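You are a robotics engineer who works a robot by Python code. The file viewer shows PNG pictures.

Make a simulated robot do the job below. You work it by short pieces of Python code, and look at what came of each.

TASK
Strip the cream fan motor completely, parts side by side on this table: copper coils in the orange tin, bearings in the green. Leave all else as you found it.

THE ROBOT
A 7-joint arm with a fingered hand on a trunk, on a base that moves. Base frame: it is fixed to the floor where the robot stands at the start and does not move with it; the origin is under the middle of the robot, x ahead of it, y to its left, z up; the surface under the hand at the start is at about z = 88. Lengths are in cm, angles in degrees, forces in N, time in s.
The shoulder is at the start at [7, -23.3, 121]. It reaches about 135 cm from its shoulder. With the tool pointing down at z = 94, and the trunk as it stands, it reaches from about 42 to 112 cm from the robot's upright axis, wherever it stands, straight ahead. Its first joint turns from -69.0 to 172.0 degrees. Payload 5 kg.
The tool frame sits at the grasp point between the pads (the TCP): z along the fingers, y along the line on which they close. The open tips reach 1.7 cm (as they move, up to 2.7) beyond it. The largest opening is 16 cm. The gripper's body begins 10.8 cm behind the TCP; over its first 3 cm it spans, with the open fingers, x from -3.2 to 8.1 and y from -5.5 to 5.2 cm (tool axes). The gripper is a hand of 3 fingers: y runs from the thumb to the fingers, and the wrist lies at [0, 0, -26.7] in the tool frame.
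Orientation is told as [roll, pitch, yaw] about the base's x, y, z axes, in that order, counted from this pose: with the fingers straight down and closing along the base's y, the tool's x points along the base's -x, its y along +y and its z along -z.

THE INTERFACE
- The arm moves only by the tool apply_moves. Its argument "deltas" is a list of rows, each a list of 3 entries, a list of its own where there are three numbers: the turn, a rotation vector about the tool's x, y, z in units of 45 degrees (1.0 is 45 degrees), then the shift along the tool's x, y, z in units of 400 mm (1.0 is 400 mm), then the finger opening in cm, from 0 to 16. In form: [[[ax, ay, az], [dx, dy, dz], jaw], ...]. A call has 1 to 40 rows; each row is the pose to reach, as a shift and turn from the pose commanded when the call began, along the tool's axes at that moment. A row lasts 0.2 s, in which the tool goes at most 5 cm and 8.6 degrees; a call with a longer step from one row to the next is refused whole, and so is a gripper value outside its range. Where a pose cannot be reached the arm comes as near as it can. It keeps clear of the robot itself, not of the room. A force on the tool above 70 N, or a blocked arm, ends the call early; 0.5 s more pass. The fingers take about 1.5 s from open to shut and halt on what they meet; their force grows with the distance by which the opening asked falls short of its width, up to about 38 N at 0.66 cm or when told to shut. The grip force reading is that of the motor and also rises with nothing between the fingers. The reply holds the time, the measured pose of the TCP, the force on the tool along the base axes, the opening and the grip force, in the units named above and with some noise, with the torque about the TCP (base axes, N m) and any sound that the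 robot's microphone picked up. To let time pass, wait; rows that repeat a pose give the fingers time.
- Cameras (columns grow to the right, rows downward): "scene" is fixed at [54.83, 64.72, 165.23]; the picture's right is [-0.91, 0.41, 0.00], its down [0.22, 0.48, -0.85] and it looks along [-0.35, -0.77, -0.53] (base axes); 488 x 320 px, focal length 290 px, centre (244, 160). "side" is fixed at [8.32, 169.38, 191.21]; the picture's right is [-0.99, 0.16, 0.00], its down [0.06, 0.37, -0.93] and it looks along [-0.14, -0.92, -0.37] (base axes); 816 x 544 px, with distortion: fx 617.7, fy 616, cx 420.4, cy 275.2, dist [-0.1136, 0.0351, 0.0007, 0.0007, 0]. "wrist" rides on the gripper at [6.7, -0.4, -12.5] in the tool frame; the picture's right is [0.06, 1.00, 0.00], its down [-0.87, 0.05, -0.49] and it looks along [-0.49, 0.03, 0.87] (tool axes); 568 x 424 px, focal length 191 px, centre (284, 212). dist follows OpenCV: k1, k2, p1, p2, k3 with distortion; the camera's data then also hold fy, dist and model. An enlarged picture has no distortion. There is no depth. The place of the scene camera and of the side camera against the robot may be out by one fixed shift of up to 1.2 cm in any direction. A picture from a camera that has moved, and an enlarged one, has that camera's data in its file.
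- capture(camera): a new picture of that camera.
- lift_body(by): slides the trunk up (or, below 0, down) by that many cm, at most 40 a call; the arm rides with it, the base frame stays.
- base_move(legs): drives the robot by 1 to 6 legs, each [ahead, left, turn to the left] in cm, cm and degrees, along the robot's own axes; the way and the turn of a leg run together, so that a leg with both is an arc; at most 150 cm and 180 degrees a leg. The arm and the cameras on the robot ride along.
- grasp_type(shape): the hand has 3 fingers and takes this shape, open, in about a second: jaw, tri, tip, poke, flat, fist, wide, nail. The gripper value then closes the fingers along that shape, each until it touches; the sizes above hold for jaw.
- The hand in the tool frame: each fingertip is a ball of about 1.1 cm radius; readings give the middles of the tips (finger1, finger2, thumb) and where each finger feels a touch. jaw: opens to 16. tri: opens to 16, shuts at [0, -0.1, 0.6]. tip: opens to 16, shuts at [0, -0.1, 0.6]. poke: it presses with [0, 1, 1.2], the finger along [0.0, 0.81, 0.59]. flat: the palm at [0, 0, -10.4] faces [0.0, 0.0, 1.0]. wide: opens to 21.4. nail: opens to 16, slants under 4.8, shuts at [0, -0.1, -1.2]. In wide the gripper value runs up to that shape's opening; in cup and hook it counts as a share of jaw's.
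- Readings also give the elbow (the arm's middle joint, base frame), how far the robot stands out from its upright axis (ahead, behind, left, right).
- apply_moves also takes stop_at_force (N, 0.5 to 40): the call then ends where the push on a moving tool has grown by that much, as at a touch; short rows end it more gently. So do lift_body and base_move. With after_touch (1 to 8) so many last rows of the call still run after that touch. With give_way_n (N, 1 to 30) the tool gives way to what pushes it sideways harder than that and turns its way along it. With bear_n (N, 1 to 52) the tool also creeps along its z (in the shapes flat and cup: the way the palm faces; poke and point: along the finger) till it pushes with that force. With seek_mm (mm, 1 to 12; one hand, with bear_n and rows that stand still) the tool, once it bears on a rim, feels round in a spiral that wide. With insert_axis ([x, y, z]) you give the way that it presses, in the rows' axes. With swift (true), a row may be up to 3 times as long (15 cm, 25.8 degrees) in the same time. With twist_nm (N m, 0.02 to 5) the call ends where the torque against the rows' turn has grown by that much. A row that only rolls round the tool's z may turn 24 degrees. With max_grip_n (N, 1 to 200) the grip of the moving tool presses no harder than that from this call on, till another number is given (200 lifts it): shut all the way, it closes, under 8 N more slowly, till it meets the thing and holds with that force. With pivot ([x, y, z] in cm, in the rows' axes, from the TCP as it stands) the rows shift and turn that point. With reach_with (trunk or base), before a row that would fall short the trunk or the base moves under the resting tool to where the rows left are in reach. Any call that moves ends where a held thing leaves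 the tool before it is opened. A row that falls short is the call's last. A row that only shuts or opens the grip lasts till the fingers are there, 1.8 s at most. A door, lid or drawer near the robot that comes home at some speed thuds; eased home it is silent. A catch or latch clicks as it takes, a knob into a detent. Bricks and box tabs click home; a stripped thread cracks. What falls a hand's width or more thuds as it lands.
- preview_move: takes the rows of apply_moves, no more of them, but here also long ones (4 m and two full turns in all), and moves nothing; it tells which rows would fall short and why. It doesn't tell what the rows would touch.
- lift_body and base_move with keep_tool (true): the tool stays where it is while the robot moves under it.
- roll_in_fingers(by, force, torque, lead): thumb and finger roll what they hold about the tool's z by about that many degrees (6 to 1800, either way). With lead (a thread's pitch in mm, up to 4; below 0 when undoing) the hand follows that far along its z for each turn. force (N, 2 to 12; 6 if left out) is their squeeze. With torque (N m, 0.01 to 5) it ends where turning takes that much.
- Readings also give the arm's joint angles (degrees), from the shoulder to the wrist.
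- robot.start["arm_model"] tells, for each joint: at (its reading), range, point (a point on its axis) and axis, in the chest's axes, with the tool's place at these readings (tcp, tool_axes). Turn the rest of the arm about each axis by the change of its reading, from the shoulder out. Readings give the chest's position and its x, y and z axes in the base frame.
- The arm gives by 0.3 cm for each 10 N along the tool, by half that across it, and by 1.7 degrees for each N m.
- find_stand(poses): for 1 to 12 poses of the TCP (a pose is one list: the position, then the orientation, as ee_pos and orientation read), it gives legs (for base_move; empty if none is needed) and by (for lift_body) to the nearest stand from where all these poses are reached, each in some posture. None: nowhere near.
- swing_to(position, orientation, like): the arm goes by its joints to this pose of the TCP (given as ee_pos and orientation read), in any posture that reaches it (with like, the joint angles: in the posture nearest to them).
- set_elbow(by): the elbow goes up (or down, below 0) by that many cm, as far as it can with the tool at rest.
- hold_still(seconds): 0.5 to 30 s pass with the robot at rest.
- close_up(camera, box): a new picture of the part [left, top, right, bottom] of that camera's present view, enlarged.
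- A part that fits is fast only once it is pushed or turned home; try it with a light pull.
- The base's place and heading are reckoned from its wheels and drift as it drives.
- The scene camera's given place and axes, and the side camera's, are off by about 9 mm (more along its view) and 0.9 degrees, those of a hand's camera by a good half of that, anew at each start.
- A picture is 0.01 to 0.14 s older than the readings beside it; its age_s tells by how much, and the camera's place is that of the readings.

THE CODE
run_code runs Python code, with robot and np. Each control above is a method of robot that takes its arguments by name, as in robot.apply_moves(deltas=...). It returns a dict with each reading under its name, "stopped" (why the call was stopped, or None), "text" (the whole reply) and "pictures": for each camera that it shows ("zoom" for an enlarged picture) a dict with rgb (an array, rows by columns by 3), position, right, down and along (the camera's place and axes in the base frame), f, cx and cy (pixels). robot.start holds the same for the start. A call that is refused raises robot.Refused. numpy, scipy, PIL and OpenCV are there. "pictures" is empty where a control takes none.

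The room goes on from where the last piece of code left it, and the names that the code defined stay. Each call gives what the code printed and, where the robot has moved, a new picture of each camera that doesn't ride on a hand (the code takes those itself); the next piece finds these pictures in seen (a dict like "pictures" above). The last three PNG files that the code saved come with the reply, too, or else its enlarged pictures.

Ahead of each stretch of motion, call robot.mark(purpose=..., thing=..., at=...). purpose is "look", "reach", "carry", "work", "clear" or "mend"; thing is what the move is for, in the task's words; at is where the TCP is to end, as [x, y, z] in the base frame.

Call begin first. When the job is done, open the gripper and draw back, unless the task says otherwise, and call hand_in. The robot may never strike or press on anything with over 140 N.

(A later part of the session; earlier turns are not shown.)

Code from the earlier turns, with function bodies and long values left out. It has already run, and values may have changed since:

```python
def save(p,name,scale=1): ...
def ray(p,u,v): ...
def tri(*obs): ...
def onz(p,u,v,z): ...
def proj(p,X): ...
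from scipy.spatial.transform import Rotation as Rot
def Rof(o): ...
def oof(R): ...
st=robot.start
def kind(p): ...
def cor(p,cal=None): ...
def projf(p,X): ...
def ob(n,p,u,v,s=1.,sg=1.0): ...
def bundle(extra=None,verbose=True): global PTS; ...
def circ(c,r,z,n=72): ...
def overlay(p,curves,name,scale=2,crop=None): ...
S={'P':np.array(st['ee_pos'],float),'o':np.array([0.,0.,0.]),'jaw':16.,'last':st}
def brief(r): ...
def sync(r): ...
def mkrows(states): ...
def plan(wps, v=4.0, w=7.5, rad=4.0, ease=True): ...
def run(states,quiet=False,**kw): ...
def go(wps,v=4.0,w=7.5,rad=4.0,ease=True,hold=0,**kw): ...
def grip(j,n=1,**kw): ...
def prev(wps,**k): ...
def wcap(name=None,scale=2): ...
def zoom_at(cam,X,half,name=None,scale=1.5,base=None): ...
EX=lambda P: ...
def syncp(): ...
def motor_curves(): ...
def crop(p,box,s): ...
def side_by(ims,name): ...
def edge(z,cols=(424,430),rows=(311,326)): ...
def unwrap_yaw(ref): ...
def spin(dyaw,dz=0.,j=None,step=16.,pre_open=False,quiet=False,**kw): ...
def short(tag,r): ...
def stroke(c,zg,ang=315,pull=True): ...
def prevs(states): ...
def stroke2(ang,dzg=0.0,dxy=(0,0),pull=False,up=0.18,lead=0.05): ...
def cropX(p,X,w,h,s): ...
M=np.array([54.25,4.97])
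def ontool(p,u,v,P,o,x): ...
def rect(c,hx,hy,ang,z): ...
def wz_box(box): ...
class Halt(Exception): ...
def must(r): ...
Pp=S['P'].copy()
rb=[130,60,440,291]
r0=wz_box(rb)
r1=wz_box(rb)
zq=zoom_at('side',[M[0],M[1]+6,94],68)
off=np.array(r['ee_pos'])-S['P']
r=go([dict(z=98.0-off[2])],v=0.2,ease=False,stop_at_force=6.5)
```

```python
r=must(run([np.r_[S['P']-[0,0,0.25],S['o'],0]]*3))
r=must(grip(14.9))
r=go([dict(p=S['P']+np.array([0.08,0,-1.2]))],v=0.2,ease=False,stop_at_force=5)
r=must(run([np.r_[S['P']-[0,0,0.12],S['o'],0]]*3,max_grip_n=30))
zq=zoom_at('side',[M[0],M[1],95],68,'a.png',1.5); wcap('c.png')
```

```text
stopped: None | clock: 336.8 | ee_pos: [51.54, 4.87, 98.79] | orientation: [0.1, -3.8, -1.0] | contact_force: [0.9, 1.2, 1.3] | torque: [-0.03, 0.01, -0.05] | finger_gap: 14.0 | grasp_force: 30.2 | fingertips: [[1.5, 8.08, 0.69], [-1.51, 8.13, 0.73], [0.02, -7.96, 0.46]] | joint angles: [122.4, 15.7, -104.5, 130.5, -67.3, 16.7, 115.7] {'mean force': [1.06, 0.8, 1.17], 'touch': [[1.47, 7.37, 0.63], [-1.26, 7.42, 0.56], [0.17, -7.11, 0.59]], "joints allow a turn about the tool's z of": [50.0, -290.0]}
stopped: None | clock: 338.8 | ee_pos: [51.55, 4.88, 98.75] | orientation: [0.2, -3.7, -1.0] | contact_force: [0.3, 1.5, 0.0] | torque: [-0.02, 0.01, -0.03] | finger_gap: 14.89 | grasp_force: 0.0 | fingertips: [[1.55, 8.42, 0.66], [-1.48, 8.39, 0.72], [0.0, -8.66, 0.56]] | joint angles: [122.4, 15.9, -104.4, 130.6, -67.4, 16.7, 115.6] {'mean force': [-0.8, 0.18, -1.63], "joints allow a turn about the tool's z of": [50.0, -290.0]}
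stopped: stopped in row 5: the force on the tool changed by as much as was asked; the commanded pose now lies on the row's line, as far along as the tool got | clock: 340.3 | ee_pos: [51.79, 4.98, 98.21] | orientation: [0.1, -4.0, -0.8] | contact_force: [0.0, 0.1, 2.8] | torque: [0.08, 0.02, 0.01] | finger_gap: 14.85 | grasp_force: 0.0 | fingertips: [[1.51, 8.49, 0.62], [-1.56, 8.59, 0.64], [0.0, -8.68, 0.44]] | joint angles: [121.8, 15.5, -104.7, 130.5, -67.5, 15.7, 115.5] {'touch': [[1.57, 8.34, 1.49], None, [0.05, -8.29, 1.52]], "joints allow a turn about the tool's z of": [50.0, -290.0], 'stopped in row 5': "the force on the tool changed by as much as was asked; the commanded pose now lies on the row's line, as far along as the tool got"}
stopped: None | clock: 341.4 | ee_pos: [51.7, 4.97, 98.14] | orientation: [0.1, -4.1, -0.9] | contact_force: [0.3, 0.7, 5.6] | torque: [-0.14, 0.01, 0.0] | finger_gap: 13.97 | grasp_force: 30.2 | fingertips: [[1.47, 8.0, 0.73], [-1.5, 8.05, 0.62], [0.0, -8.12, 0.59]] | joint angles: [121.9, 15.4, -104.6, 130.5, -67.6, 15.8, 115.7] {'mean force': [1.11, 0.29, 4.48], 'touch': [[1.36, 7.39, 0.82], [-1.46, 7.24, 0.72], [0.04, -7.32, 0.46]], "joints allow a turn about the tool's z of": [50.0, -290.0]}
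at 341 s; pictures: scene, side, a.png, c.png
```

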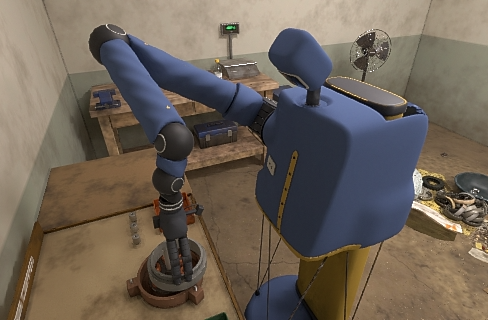

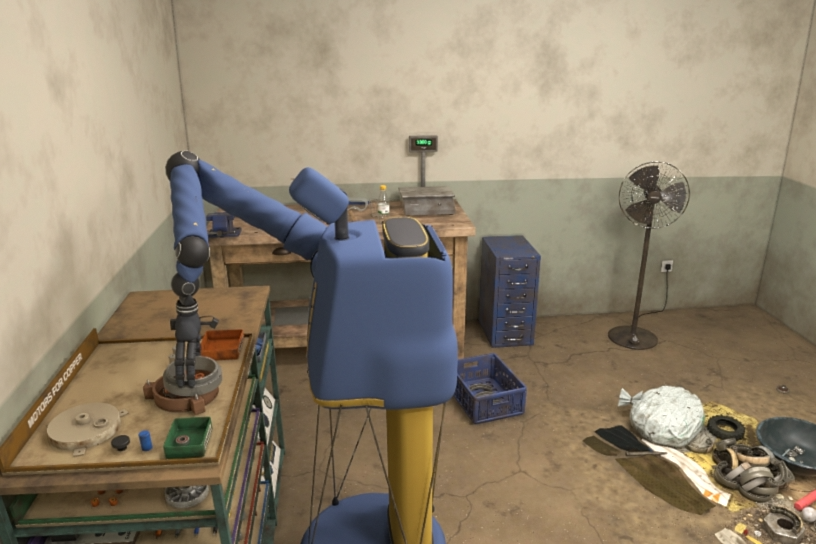

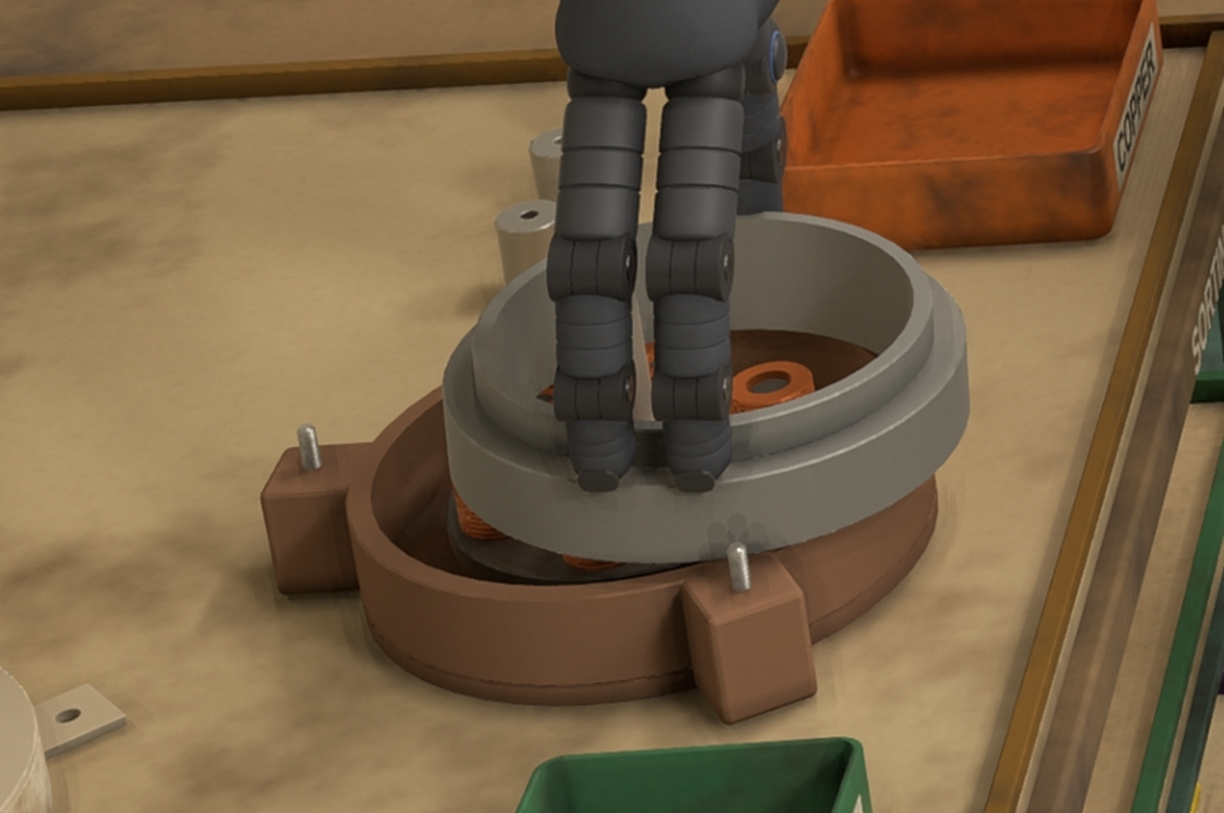

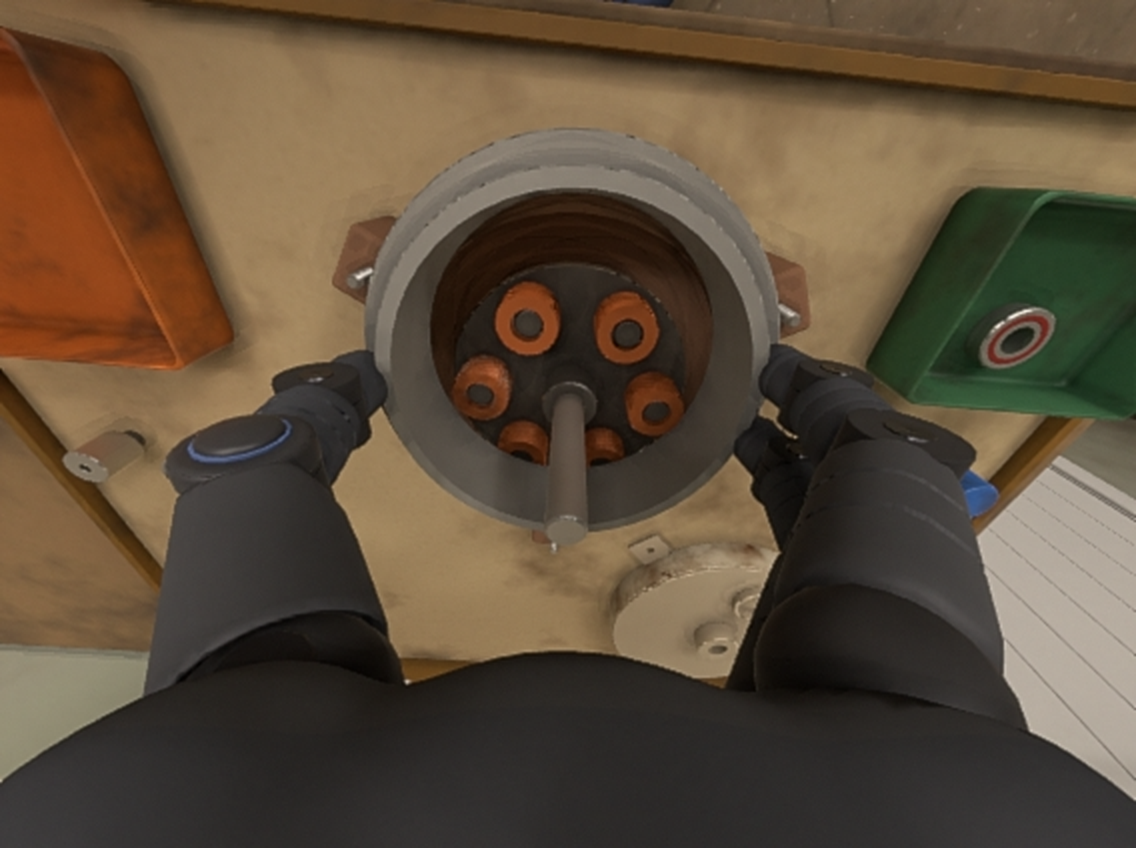

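```python
def ringw(z):
    g=np.asarray(z['rgb'],float).mean(2)
    out=[]
    for sl in (g[180:200,60:170].mean(0),g[180:200,400:510].mean(0)):
        d=np.abs(np.diff(sl)); out.append([(round(float((d[i-1:i+2]*np.arange(i-1,i+2)).sum()/d[i-1:i+2].sum()),1),int(d[i])) for i in range(1,len(d)-1) if d[i]>5 and d[i]>=d[i-1] and d[i]>d[i+1]])
    return out
r0=wz_box(rb)
robot.mark(purpose='carry',thing='grey rotor ring to the table',at=[80,-19.5,93.6])
r=must(go([dict(z=S['P'][2]+2.2)],v=1.5))
r1=wz_box(rb); print(ringw(r0)); print(ringw(r1))
side_by([crop(z,(0,0,568,424),1) for z in (r0,r1)],'a.png')
```

```text
stopped: None | clock: 342.5 | ee_pos: [51.65, 4.97, 100.33] | orientation: [0.2, -4.1, -0.9] | contact_force: [-0.6, -0.7, -7.2] | torque: [-0.02, 0.04, -0.02] | finger_gap: 13.83 | grasp_force: 30.0 | fingertips: [[1.47, 8.0, 0.73], [-1.45, 7.83, 0.6], [0.0, -8.12, 0.59]] | joint angles: [123.3, 16.0, -103.1, 130.3, -68.3, 18.1, 115.4] {'touch': [[1.47, 7.28, 0.67], [-1.36, 7.17, 0.72], [0.1, -7.32, 0.45]], "joints allow a turn about the tool's z of": [50.0, -290.0]}
[[(34.7, 14), (45.9, 14), (60.4, 12), (94.9, 30)], [(14.0, 13), (48.1, 18), (64.3, 10), (75.1, 27), (103.7, 9)]]
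[[(34.3, 20), (45.0, 12), (59.4, 14), (61.0, 11), (94.4, 23), (102.1, 5)], [(4.7, 10), (13.0, 17), (47.0, 20), (62.3, 9), (73.2, 14)]]
at 343 s; pictures: scene, side, a.png
```

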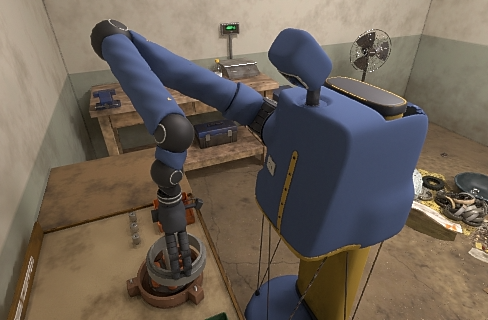

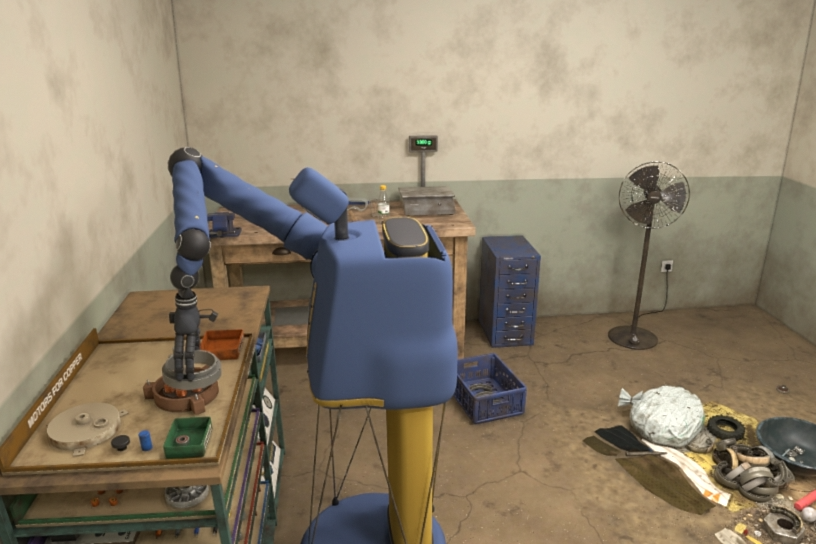

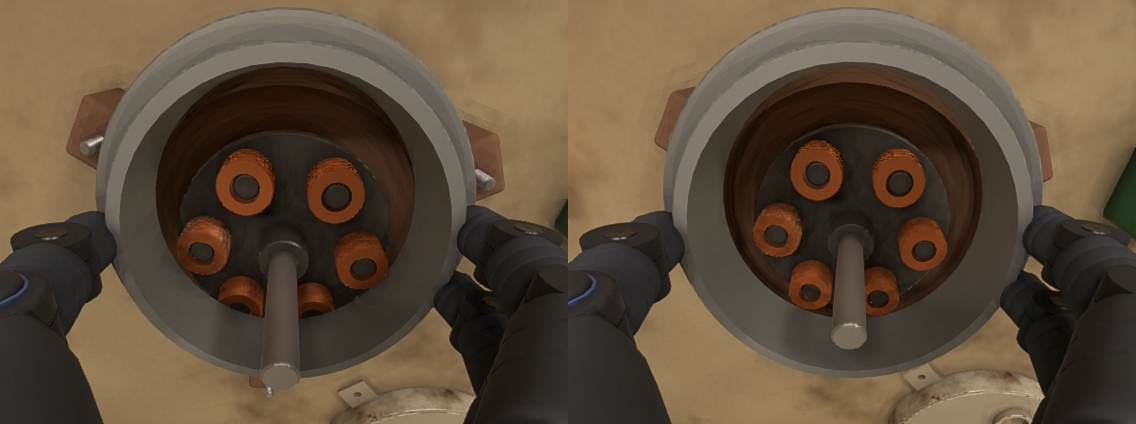

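```python
r=must(go([dict(p=[53.5,4.9,109],o=[0,0,-1],r=2.5,v=1.5),dict(p=[70,-10,108.5],r=6),dict(p=[80,-19.5,101],r=3),dict(z=94.7,v=1.5)],v=2.3))
r=go([dict(z=92.8)],v=0.25,ease=False,stop_at_force=7.5)
zoom_at('side',[80,-19.5,92],68,'a.png',1.3)
zi=zoom_at('side',[M[0],M[1],94],68,'b.png',1.6); zj=zoom_at('scene',[M[0],M[1],94],41,'c.png',2.5)
```

```text
stopped: None | clock: 348.4 | ee_pos: [79.68, -19.58, 94.52] | orientation: [-0.1, 0.0, -1.1] | contact_force: [-0.7, 0.1, -6.9] | torque: [0.02, -0.02, 0.02] | finger_gap: 13.85 | grasp_force: 29.9 | fingertips: [[1.51, 7.86, 0.67], [-1.48, 7.81, 0.74], [0.01, -8.21, 0.49]] | joint angles: [120.3, 30.8, -124.9, 100.1, -67.7, 21.7, 66.9] {'touch': [[1.4, 7.25, 0.7], [-1.32, 7.07, 0.62], [0.08, -7.4, 0.33]], "joints allow a turn about the tool's z of": [110.0, -240.0]}
stopped: stopped in row 7: the force on the tool changed by as much as was asked; the commanded pose now lies on the row's line, as far along as the tool got | clock: 350.3 | ee_pos: [79.99, -19.64, 93.59] | orientation: [0.0, 0.0, -1.1] | contact_force: [-0.5, -0.9, -4.2] | torque: [0.1, -0.03, -0.01] | finger_gap: 13.85 | grasp_force: 30.3 | fingertips: [[1.51, 7.86, 0.67], [-1.48, 7.81, 0.74], [0.01, -8.21, 0.49]] | joint angles: [119.5, 31.0, -124.8, 100.1, -67.3, 21.0, 66.8] {'touch': [[1.42, 7.18, 0.7], [-1.38, 7.17, 0.69], [0.12, -7.36, 0.28]], "joints allow a turn about the tool's z of": [110.0, -240.0], 'stopped in row 7': "the force on the tool changed by as much as was asked; the commanded pose now lies on the row's line, as far along as the tool got"}
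at 350 s; pictures: scene, side, a.png, b.png, c.png
```

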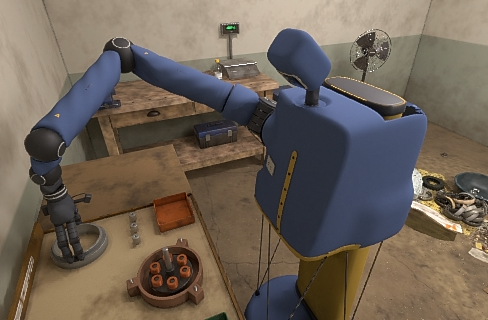

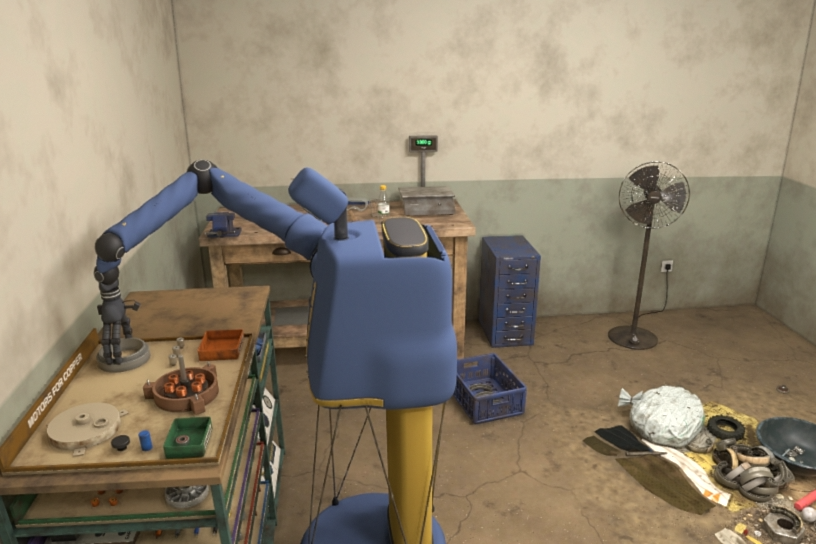

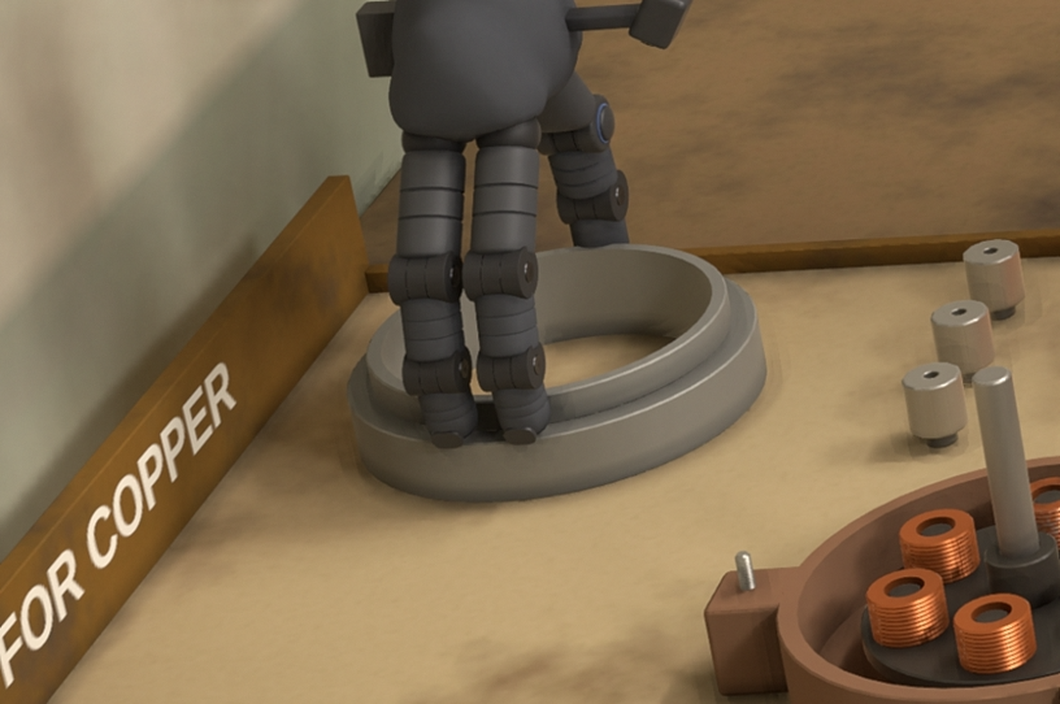

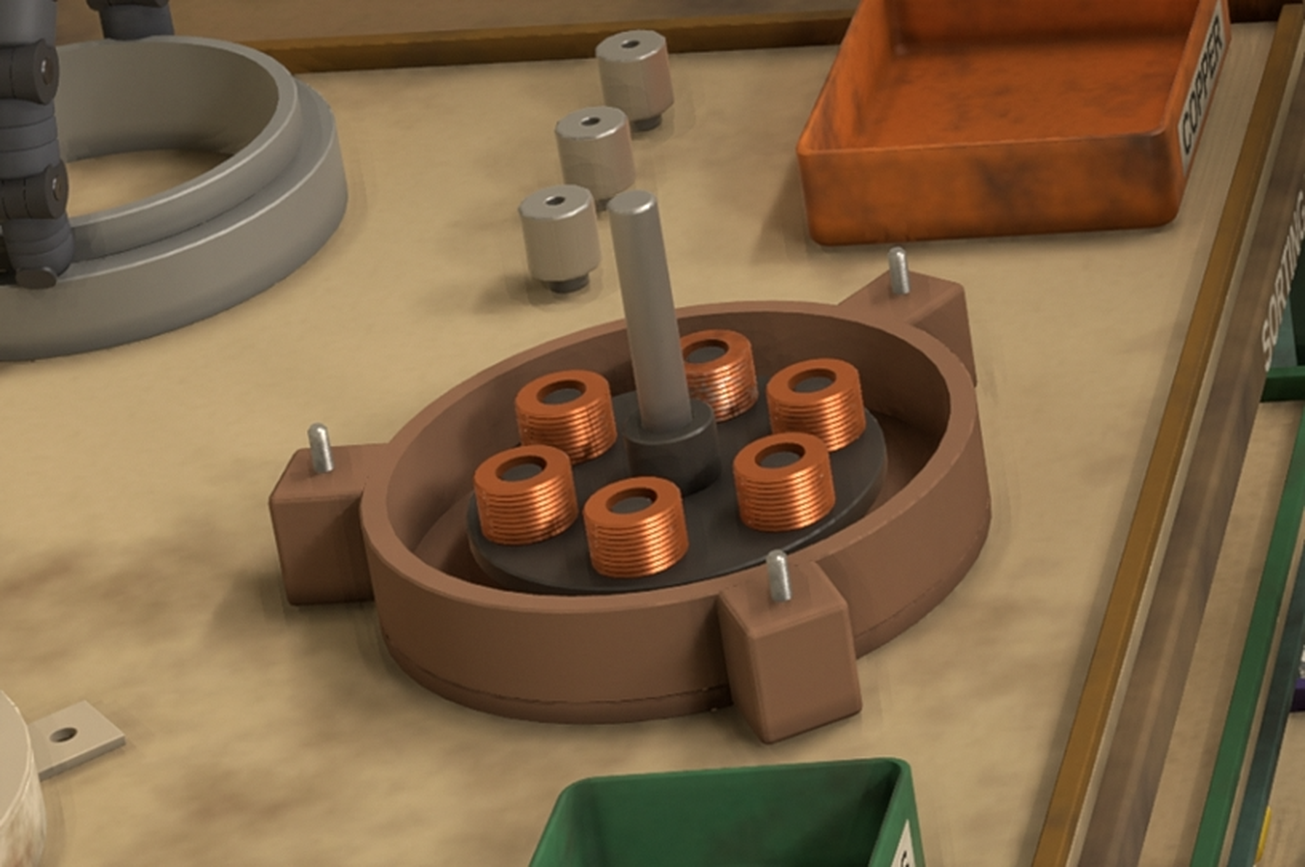

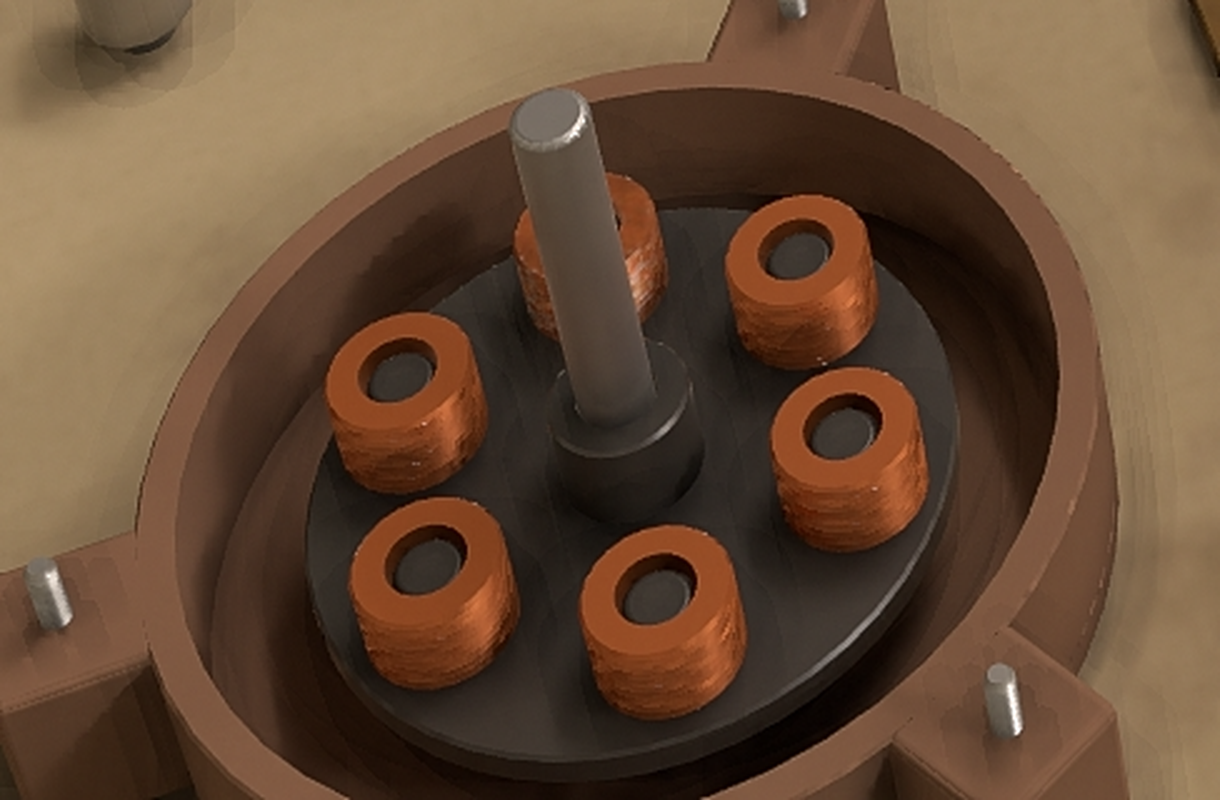

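```python
ci,cj=cor(zi),cor(zj)
P2={0:((563,391),(397,370)),1:((520,467),(427,559)),2:((632,498),(657,589)),3:((780,454),(842,425)),4:((812,378),(795,249))}
CO=[None]*6
for k,(a,b) in P2.items():
    X,e=tri((ci,a[0]/1.6,a[1]/1.6),(cj,b[0]/2.5,b[1]/2.5)); CO[k]=X[:2]; d=X[:2]-M; print(k,X,e,np.hypot(*d).round(2),np.degrees(np.arctan2(d[1],d[0])).round(1))
CO[5]=onz(ci,705/1.6,350/1.6,94.12)[:2]; print(CO[5],np.mean(CO,0))
def hand_pts(yf1,yf2,yt):
    P=[]
    def seg(a,b,ra,rb,n=7):
        for t in np.linspace(0,1,n): P.append(np.r_[np.array(a)*(1-t)+np.array(b)*t,ra*(1-t)+rb*t])
    for x,y in ((1.5,yf1),(-1.5,yf2)):
        tip=np.array([x,y,0.62]); k1=np.array([x,y+2.2-0.35*(y-1.7),-1.33]); k2=np.array([x,5.5+0.3*(y-1.7),-5.2])
        seg(tip,k1,1.1,1.15); seg(k1,k2,1.2,1.3); seg(k2,[x,3.8,-10.6],1.35,1.3,5)
        u=(tip-k1)/np.linalg.norm(tip-k1); n=np.array([0,u[2],-u[1]])
        for s in(-0.5,0,0.5): P.append(np.r_[tip+0.85*u+0.93*n+[s,0,0],0.08])
    tip=np.array([0,-yt,0.48]); k1=np.array([0,-yt-1.25,-1.82]); k2=np.array([0,-yt-3.5,-5.35])
    seg(tip,k1,1.12,1.25); seg(k1,k2,1.3,1.45); seg(k2,[0,-4,-10.2],1.5,1.5,5)
    u=(tip-k1)/np.linalg.norm(tip-k1); n=np.array([0,-u[2],u[1]])
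    for s in(-0.5,0,0.5): P.append(np.r_[tip+0.88*u+0.94*n+[s,0,0],0.08])
    return np.array(P)
def sd_cyl(X,c,r,zt,rin=0):
    h=np.hypot(X[:,0]-c[0],X[:,1]-c[1]); dr=np.maximum(h-r,rin-h if rin else -9); dz=X[:,2]-zt
    return np.where((dr>0)&(dz>0),np.hypot(dr,dz),np.maximum(dr,dz))
ZO=0.12
def clear(H,P,o,obs):
    X=H[:,:3]@Rof(o).T+P
    return min(float((sd_cyl(X,*ob_)-H[:,3]).min()) for ob_ in obs)
def obstacles(present,Mc,CO,skip=None):
    ob_=[(Mc,1.35,94.45+ZO),(Mc,0.73,102.3),(Mc,6.3,92+ZO),(M,9.35,93.12+ZO,8.5)]
    ob_+=[(c,0.3,94.7) for c in([64.95,4.7],[48.95,14.45],[48.55,-4.1])]
    for k in range(6):
        if k==skip: continue
        ob_.append((CO[k],1.4,94.12+ZO) if k in present else (CO[k],0.62,93.9+ZO))
    return ob_
def tips_of(g): return g/2+1.05,g/2+1.2
def eval_grasp(k,present,yaw,g,x0,y0,z,Mc,CO,tilt=(0,0)):
    o=[tilt[0],tilt[1],yaw]; R=Rof(o); P=np.r_[CO[k],z-0.6]-R@np.array([x0,y0,0.6])
    yf,yt=tips_of(g); obs=obstacles(present,Mc,CO,k)
    H=hand_pts(yf,yf,yt); a=clear(H,P,o,obs); t=clear(H,P,o,[(CO[k],1.4,94.12+ZO)])
    f=lambda dx: y0+np.sqrt(max(2.35**2-dx*dx,0.01))
    b=clear(hand_pts(f(1.5-x0),f(1.5+x0),np.sqrt(2.35**2-x0*x0)-y0),P,o,obs)
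    return min(a,t,b),P
def best_grasps(k,present,z=94.4,yaws=np.arange(-180,180,4),Mc=None,CO_=None):
    Mc=M if Mc is None else Mc; CO_=CO if CO_ is None else CO_
    out=[]
    for yaw in yaws:
        b=(-9,)
        for g in(2.6,2.9,3.2,3.6):
            for x0 in(-0.5,-0.25,0,0.25,0.5):
                yf,yt=tips_of(g); 
                y0=(yf-yt)/2+0.2-0.33*abs(x0)
                s,P=eval_grasp(k,present,yaw,g,x0,y0,z,Mc,CO_)
                s-=0.15*abs(x0)
                if s>b[0]: b=(round(s,2),int(yaw),g,x0,round(y0,2))
        out.append(b)
    return out
import time; t0=time.time()
o1=best_grasps(3,set(range(6))); print(time.time()-t0)
print([o for o in o1 if o[0]>-0.15])
```

```text
0 [57.99  2.44 94.07] [0.04, 0.04] 4.52 -34.1
1 [58.21  7.2  94.2 ] [0.01, 0.01] 4.54 29.4
2 [54.31  9.63 94.2 ] [0.03, 0.03] 4.66 89.3
3 [50.23  7.41 94.09] [0.02, 0.02] 4.7 148.7
4 [50.07  2.88 94.14] [0.04, 0.04] 4.67 -153.4
[53.88  0.47] [54.115  5.005]
2.3420088291168213
[(-0.06, 20, 2.9, 0.5, -0.04), (-0.01, 24, 2.6, 0.25, 0.04), (-0.04, 28, 2.6, 0, 0.13), (-0.09, 32, 2.6, -0.25, 0.04), (-0.11, 36, 2.6, -0.25, 0.04), (-0.06, 84, 2.6, 0.25, 0.04), (0.02, 88, 2.6, 0, 0.13), (-0.02, 92, 2.6, -0.25, 0.04), (-0.08, 96, 2.6, -0.25, 0.04), (-0.12, 100, 2.6, -0.5, -0.04)]
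at 350 s; pictures: none, as the robot has not moved
```

```python
Mc=np.mean(CO,0)
from scipy.optimize import minimize
def opt_grasp(k,present,yaw0,z=94.4,usetilt=False,Mc_=None,CO_=None):
    Mc_=Mc if Mc_ is None else Mc_; CO_=CO if CO_ is None else CO_
    def f(v):
        Rt=Rot.from_euler('z',v[0],degrees=True)*Rot.from_euler('x',v[4] if usetilt else 0,degrees=True)
        e=Rt.as_euler('xyz',degrees=True)
        s,P=eval_grasp(k,present,v[0],v[1],v[2],v[3],z,Mc_,CO_,tilt=e[:2]); return -s+0.15*abs(v[2])+0.004*abs(v[4])
    best=None
    for g0 in(2.7,3.2):
        s=minimize(f,[yaw0,g0,0,0.13,0],method='Nelder-Mead',options=dict(initial_simplex=np.array([yaw0,g0,0,0.13,0])+np.vstack([np.zeros(5),np.diag([4,.3,.2,.15,4])]),maxfev=500))
        if best is None or s.fun<best.fun: best=s
    return round(-best.fun,2),best.x.round(2)
full=set(range(6))
for k in range(6):
    inw=np.degrees(np.arctan2(*(Mc-CO[k])[::-1]))
    print(k,round(inw),[opt_grasp(k,full,inw+90+s) for s in(30,-30)])
print('tilt',opt_grasp(3,full,88,usetilt=True),opt_grasp(3,full,88,z=94.55))
print('tangential',opt_grasp(3,full,88+40),opt_grasp(3,full,88+55))
o2=best_grasps(4,full-{3},Mc=Mc); print([o for o in o2 if o[0]>0.1])
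```

```text
0 146 [(np.float64(0.01), array([2.6565e+02, 2.5000e+00, 0.0000e+00, 8.0000e-02, 0.0000e+00])), (np.float64(0.07), array([ 2.0562e+02,  2.6600e+00, -0.0000e+00,  6.0000e-02, -0.0000e+00]))]
1 -152 [(np.float64(0.07), array([-3.072e+01,  2.710e+00, -1.000e-02,  4.000e-02, -0.000e+00])), (np.float64(0.04), array([-9.175e+01,  2.740e+00, -0.000e+00, -1.000e-02,  0.000e+00]))]
2 -92 [(np.float64(0.04), array([27.86,  2.55,  0.  ,  0.09, -0.  ])), (np.float64(0.03), array([-3.24e+01,  2.63e+00, -0.00e+00,  3.00e-02,  0.00e+00]))]
3 -32 [(np.float64(0.03), array([89.37,  2.35, -0.  ,  0.18, -0.  ])), (np.float64(0.0), array([28.07,  2.59, -0.  ,  0.03,  0.  ]))]
4 28 [(np.float64(0.0), array([147.87,   2.29,   0.  ,   0.17,  -0.  ])), (np.float64(-0.01), array([ 8.773e+01,  2.710e+00,  1.000e-02, -4.000e-02, -1.000e-02]))]
5 87 [(np.float64(-0.01), array([ 2.0744e+02,  2.5000e+00,  0.0000e+00,  6.0000e-02, -0.0000e+00])), (np.float64(0.01), array([146.04,   2.31,  -0.  ,   0.18,   1.47]))]
tilt (np.float64(0.06), array([89.55,  2.45, -0.  ,  0.18, -3.29])) (np.float64(0.06), array([8.962e+01, 2.640e+00, 0.000e+00, 6.000e-02, 0.000e+00]))
tangential (np.float64(-0.15), array([ 1.3143e+02,  2.4300e+00,  6.5000e-01, -3.0000e-02,  0.0000e+00])) (np.float64(-0.16), array([ 1.3182e+02,  2.4200e+00,  6.7000e-01, -4.0000e-02, -1.1100e+00]))
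[(0.12, -8, 3.2, -0.5, -0.04), (0.14, -4, 3.2, -0.25, 0.04), (0.11, 156, 2.6, 0, 0.13), (0.11, 160, 2.6, 0, 0.13), (0.11, 164, 2.6, 0, 0.13)]
at 350 s; pictures: none, as the robot has not moved
```

```python
COn=[M+4.6*np.array([np.cos(a),np.sin(a)]) for a in np.radians(60*np.arange(6))]
def scan(k,present,CO_,Mc_,yaws,z=94.4):
    out=[]
    for yaw in yaws:
        b=(-9,)
        for g in(2.6,2.8,3.0,3.2,3.5,3.8):
            for x0 in(-0.3,0,0.3):
                for y0 in(-0.1,0.0,0.1,0.2):
                    s,P=eval_grasp(k,present,yaw,g,x0,y0,z,Mc_,CO_); s-=0.1*abs(x0)
                    if s>b[0]: b=(round(s,2),int(yaw),g,x0,y0)
        out.append(b)
    return out
ya=np.arange(-180,180,6)
for nm,pres in(('ccw neighbour gone',{0,2,3,4,5}),('both gone',{0,2,3,4}),('last',{0})):
    print(nm,[o for o in scan(0,pres,COn,M,ya) if o[0]>0.05])
for poses in ([[44,-20.5,97.5,0,0,0],[44,-25,92.5,0,0,0],[50.6,-25,97.5,0,0,0],[54,9,94,0,0,0],[54,5,106,0,0,0]],[[45.3,-19,97.5,0,0,90],[45.3,-26,92.5,0,0,90],[54,9,94,0,0,90],[54,5,106,0,0,90]]):
    print(robot.find_stand(poses=poses)['text'])
```

```text
ccw neighbour gone [(0.09, -138, 2.8, 0, 0.1), (0.18, -132, 2.8, 0, 0.2), (0.16, -126, 2.8, 0, 0.2), (0.18, 24, 2.8, 0, 0.2), (0.16, 30, 3.2, 0.3, 0.2)]
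both gone [(0.2, -168, 3.0, -0.3, 0.1), (0.16, -162, 3.0, -0.3, 0.1), (0.07, -156, 2.8, -0.3, 0.0), (0.07, -144, 2.8, 0.3, 0.0), (0.16, -138, 3.0, 0.3, 0.0), (0.18, -132, 2.8, 0, 0.2), (0.16, -126, 2.8, 0, 0.2), (0.16, -54, 2.8, 0, 0.2), (0.18, -48, 2.8, 0, 0.2), (0.16, -42, 3.0, -0.3, 0.0), (0.07, -36, 2.8, -0.3, 0.0), (0.07, -24, 2.8, 0.3, 0.0), (0.16, -18, 3.0, 0.3, 0.1), (0.2, -12, 3.0, 0.3, 0.1), (0.18, 24, 2.8, 0, 0.2), (0.16, 30, 3.2, 0.3, 0.2), (0.16, 150, 3.2, -0.3, 0.2), (0.18, 156, 2.8, 0, 0.2)]
last [(0.2, -168, 3.0, -0.3, 0.1), (0.16, -162, 3.0, -0.3, 0.1), (0.07, -156, 2.8, -0.3, 0.0), (0.07, -144, 2.8, 0.3, 0.0), (0.16, -138, 3.0, 0.3, 0.0), (0.18, -132, 2.8, 0, 0.2), (0.16, -126, 2.8, 0, 0.2), (0.16, -54, 2.8, 0, 0.2), (0.18, -48, 2.8, 0, 0.2), (0.16, -42, 3.0, -0.3, 0.0), (0.07, -36, 2.8, -0.3, 0.0), (0.07, -24, 2.8, 0.3, 0.0), (0.16, -18, 3.0, 0.3, 0.1), (0.2, -12, 3.0, 0.3, 0.1), (0.18, 24, 2.8, 0, 0.2), (0.16, 30, 3.2, 0.3, 0.2), (0.16, 150, 3.2, -0.3, 0.2), (0.18, 156, 2.8, 0, 0.2)]
legs: [[-7.5, 0.0, 0.0]]
by: 0.0
legs: [[-7.5, 0.0, 0.0]]
by: 0.0
at 350 s; pictures: scene, side
```

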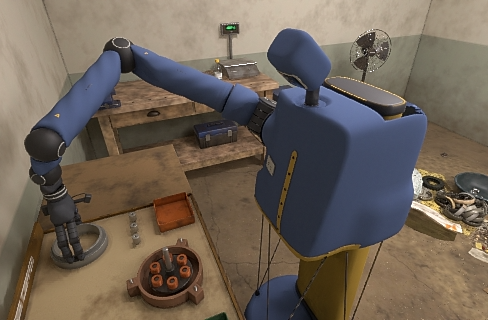

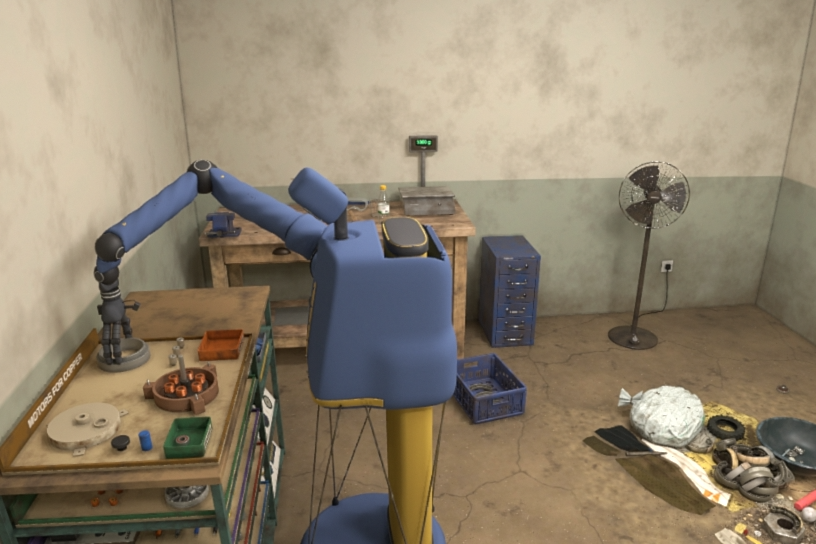

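```python
for p in ([44,-22,98],[44,-22,92.3],[45.3,-22,98],[47,-22,98],[47,-22,92.3],[50.6,-22,100]):
    print(p,end=' '); prevs([np.r_[75,-19,105,0,0,0,3],np.r_[55,-15,103,0,0,0,3],np.r_[p,0,0,0,3]])
print(S['last']['text'])
```

```text
[44, -22, 98] would fall short: row 3 (row 3: joint 4 at its end (1 is at the shoulder); short by 4.7 cm and 0.0 degrees; the last pose is in reach with the trunk moved by -15.0 cm; with reach_with the robot looks for a place from which the rows are in reach)
[44, -22, 92.3] would fall short: row 3 (row 3: joint 4 at its end (1 is at the shoulder); short by 6.1 cm and 0.0 degrees; the last pose is in reach with the trunk moved by -20.0 cm; with reach_with the robot looks for a place from which the rows are in reach)
[45.3, -22, 98] would fall short: row 3 (row 3: joint 4 at its end (1 is at the shoulder); short by 3.3 cm and 0.0 degrees; the last pose is in reach with the trunk moved by -15.0 cm; with reach_with the robot looks for a place from which the rows are in reach)
[47, -22, 98] every row is in reach
[47, -22, 92.3] would fall short: row 3 (row 3: joint 3, 4 at its end (1 is at the shoulder); short by 1.0 cm and 1.0 degrees; the last pose is in reach with the trunk moved by -10.0 cm; with reach_with the robot looks for a place from which the rows are in reach)
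[50.6, -22, 100] every row is in reach
clock: 350.3
ee_pos: [79.99, -19.64, 93.59]
orientation: [0.0, 0.0, -1.1]
contact_force: [-0.5, -0.9, -4.2]
torque: [0.1, -0.03, -0.01]
finger_gap: 13.85
grasp_force: 30.3
shape: jaw
fingertips: [[1.51, 7.86, 0.67], [-1.48, 7.81, 0.74], [0.01, -8.21, 0.49]]
touch: [[1.42, 7.18, 0.7], [-1.38, 7.17, 0.69], [0.12, -7.36, 0.28]]
joint angles: [119.5, 31.0, -124.8, 100.1, -67.3, 21.0, 66.8]
elbow: [51.34, -49.51, 143.61]
joints allow a turn about the tool's z of: [110.0, -240.0]
trunk travel left (down, up): [-59.8, 34.2]
robot x, y, heading: [0.07, 0.25, 0.1]
stands out: [85.9, 28.0, 28.0, 59.9]
chest position: [0.71, -0.56, 120.84]
chest axes: [[1.0, 0.0, -0.0052], [0.0, 1.0, 0.0037], [0.0052, -0.0037, 1.0]]
stopped in row 7: the force on the tool changed by as much as was asked; the commanded pose now lies on the row's line, as far along as the tool got
at 350 s; pictures: scene, side
```

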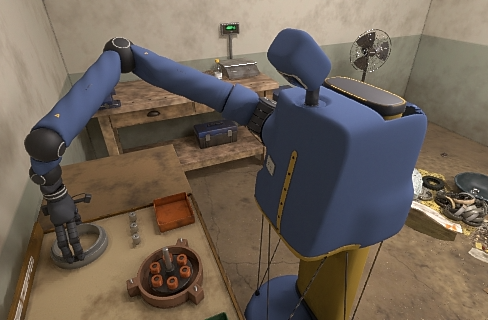

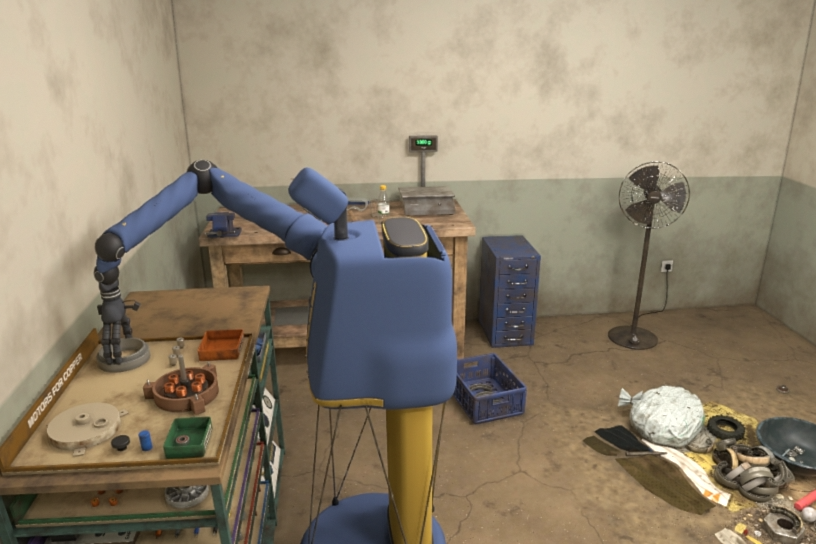

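```python
robot.mark(purpose='clear',thing='grey rotor ring',at=[80,-19.6,104])
r=must(run([np.r_[S['P']-[0,0,0.15],S['o'],0],np.r_[S['P']-[0,0,0.15],S['o'],16]],quiet=True))
r=must(go([dict(z=100,r=2),dict(p=[77,-14,106],j=10)],quiet=True))
k=3; yaw=28.0
robot.mark(purpose='reach',thing='first copper coil',at=[CO[k][0],CO[k][1],94.4])
r=robot.base_move(legs=[[-9,0,0]]); brief(r); sync(r); print(r['robot x, y, heading'])
r=must(go([dict(p=[CO[k][0],CO[k][1],107],yaw=yaw,j=2.7,r=3),dict(z=96.8)]))
def coil_view(k,name='a.png',half=110):
    w=wcap(); z=zoom_at('wrist',np.r_[(CO[k]+Mc)/2,94.1],half,base=w)
    overlay(z,[circ(c,1.4,94.12) for c in CO]+[np.r_[c,94.12] for c in CO]+[circ(Mc,1.35,94.45),circ(M,8.5,93.12)],name,2); return z
zc_=coil_view(k)
```

```text
stopped: None | clock: 355.2 | ee_pos: [67.72, -14.26, 106.2] | orientation: [-0.1, -0.3, -1.3] | contact_force: [-0.5, 0.1, -0.3] | torque: [0.03, -0.03, -0.01] | finger_gap: 9.91 | grasp_force: 0.2 | fingertips: [[1.46, 5.97, 0.61], [-1.55, 6.01, 0.73], [-0.11, -6.16, 0.49]] | joint angles: [127.3, 27.9, -119.9, 101.7, -73.0, 29.2, 70.6] {}
[-8.99, 0.22, 0.0]
stopped: None | clock: 358.0 | ee_pos: [50.4, 7.6, 96.71] | orientation: [0.0, 0.1, 28.3] | contact_force: [0.5, 0.4, -0.3] | torque: [-0.04, -0.03, -0.01] | finger_gap: 2.72 | grasp_force: 0.1 | fingertips: [[1.53, 2.25, 0.57], [-1.49, 2.34, 0.6], [-0.03, -2.48, 0.4]] | joint angles: [121.5, 12.9, -110.9, 118.0, -64.0, 20.8, 76.1] {"joints allow a turn about the tool's z of": [100.0, -260.0]}
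at 358 s; pictures: scene, side, a.png
```

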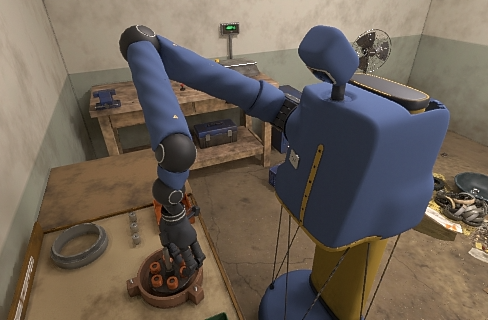

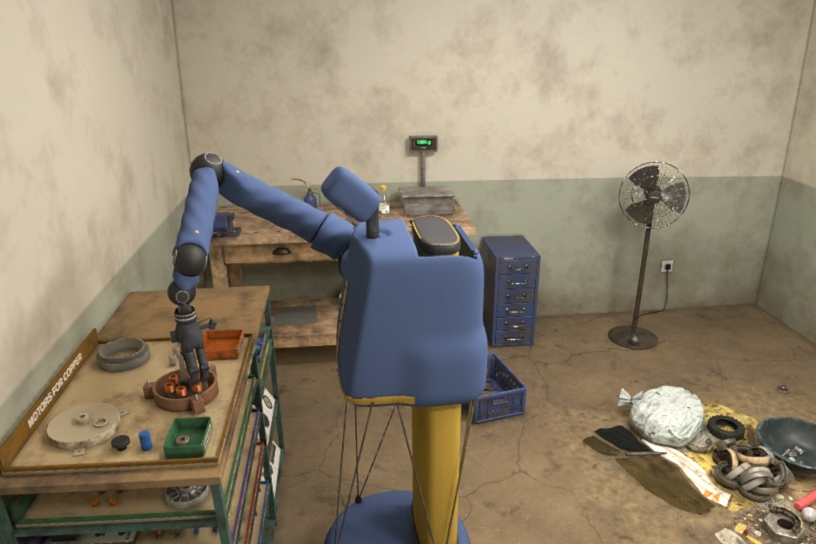

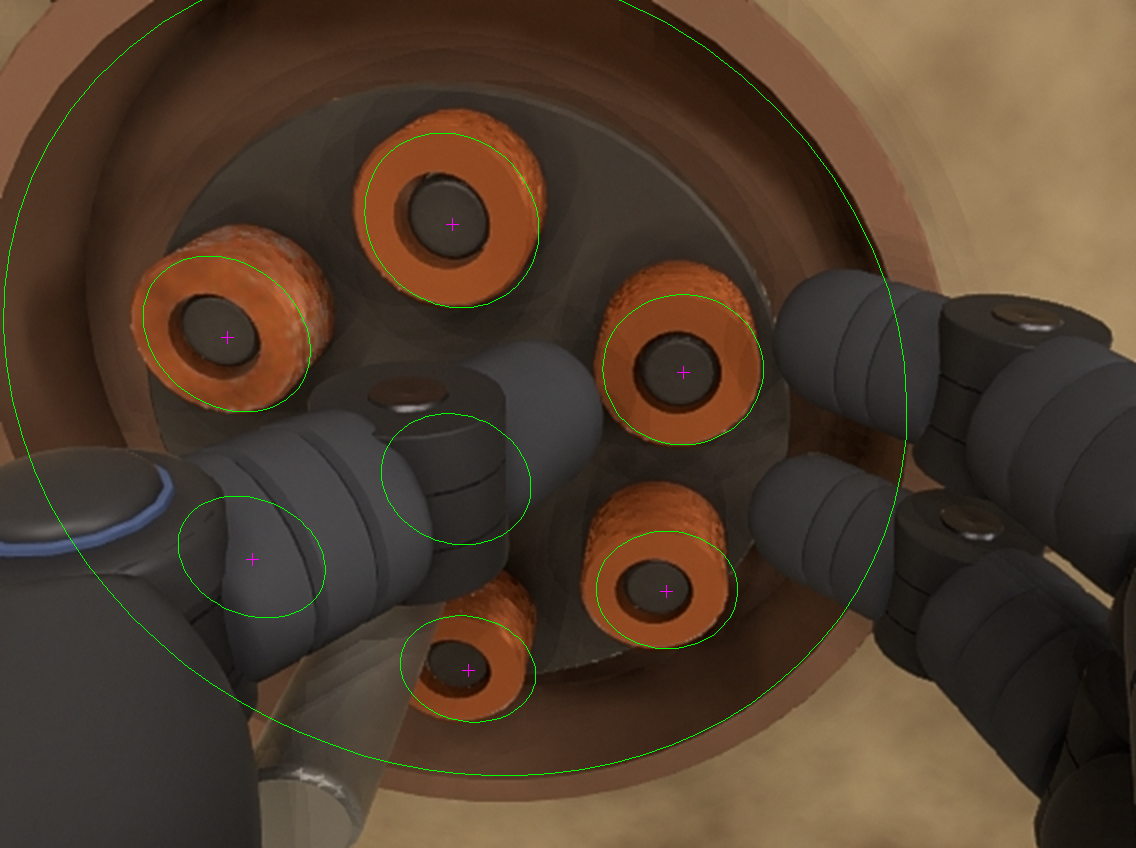

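```python
def tcp_from(p):
    # TCP and axes at the time of a wrist picture (from the nominal mount)
    Mx=np.array([p['right'],p['down'],p['along']],float).T
    R=Mx@MOUNT_R.T
    return np.array(p['position'])-R@MOUNT_T,R
w00=robot.start['pictures']['wrist']
Rs=Rof(st['orientation']); MOUNT_R=Rs.T@np.array([w00['right'],w00['down'],w00['along']],float).T; MOUNT_T=Rs.T@(np.array(w00['position'])-np.array(st['ee_pos']))
Pn,Rn=tcp_from(zc_); print(Pn.round(2),oof(Rn).round(2),MOUNT_T.round(2))
q=cor(zc_)
tips_=[Pn+Rn@np.array(t) for t in S['last']['fingertips']]
def sphere_outline(q,X,r):
    d=X-q['position']; L=np.linalg.norm(d); d=d/L; a=np.cross(d,[0,0,1.]); a/=np.linalg.norm(a); b=np.cross(d,a)
    t=np.linspace(0,2*np.pi,49); rr=r*np.sqrt(1-(r/L)**2); c=X-d*r*r/L
    return c+rr*(np.outer(np.cos(t),a)+np.outer(np.sin(t),b))
obs_={3:(677,371),4:(442,220),5:(213,337),2:(654,591),1:(455,669)}
CN={k:onz(q,u/2,v/2,94.12)[:2] for k,(u,v) in obs_.items()}
for k in CN: print(k,CN[k],(CN[k]-CO[k]).round(2))
overlay(zc_,[sphere_outline(q,X,1.1) for X in tips_]+[circ(c,1.4,94.12) for c in CN.values()],'a.png',2)
```

```text
[50.18  7.33 97.03] [ 0.14 -0.08 28.21] [  6.5   -0.34 -12.26]
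3 [50.26  7.3 ] [ 0.03 -0.11]
4 [50.1   2.71] [ 0.03 -0.17]
5 [54.01  0.26] [ 0.13 -0.21]
2 [54.43  9.4 ] [ 0.12 -0.23]
1 [58.31  6.95] [ 0.1  -0.25]
at 358 s; pictures: a.png
```

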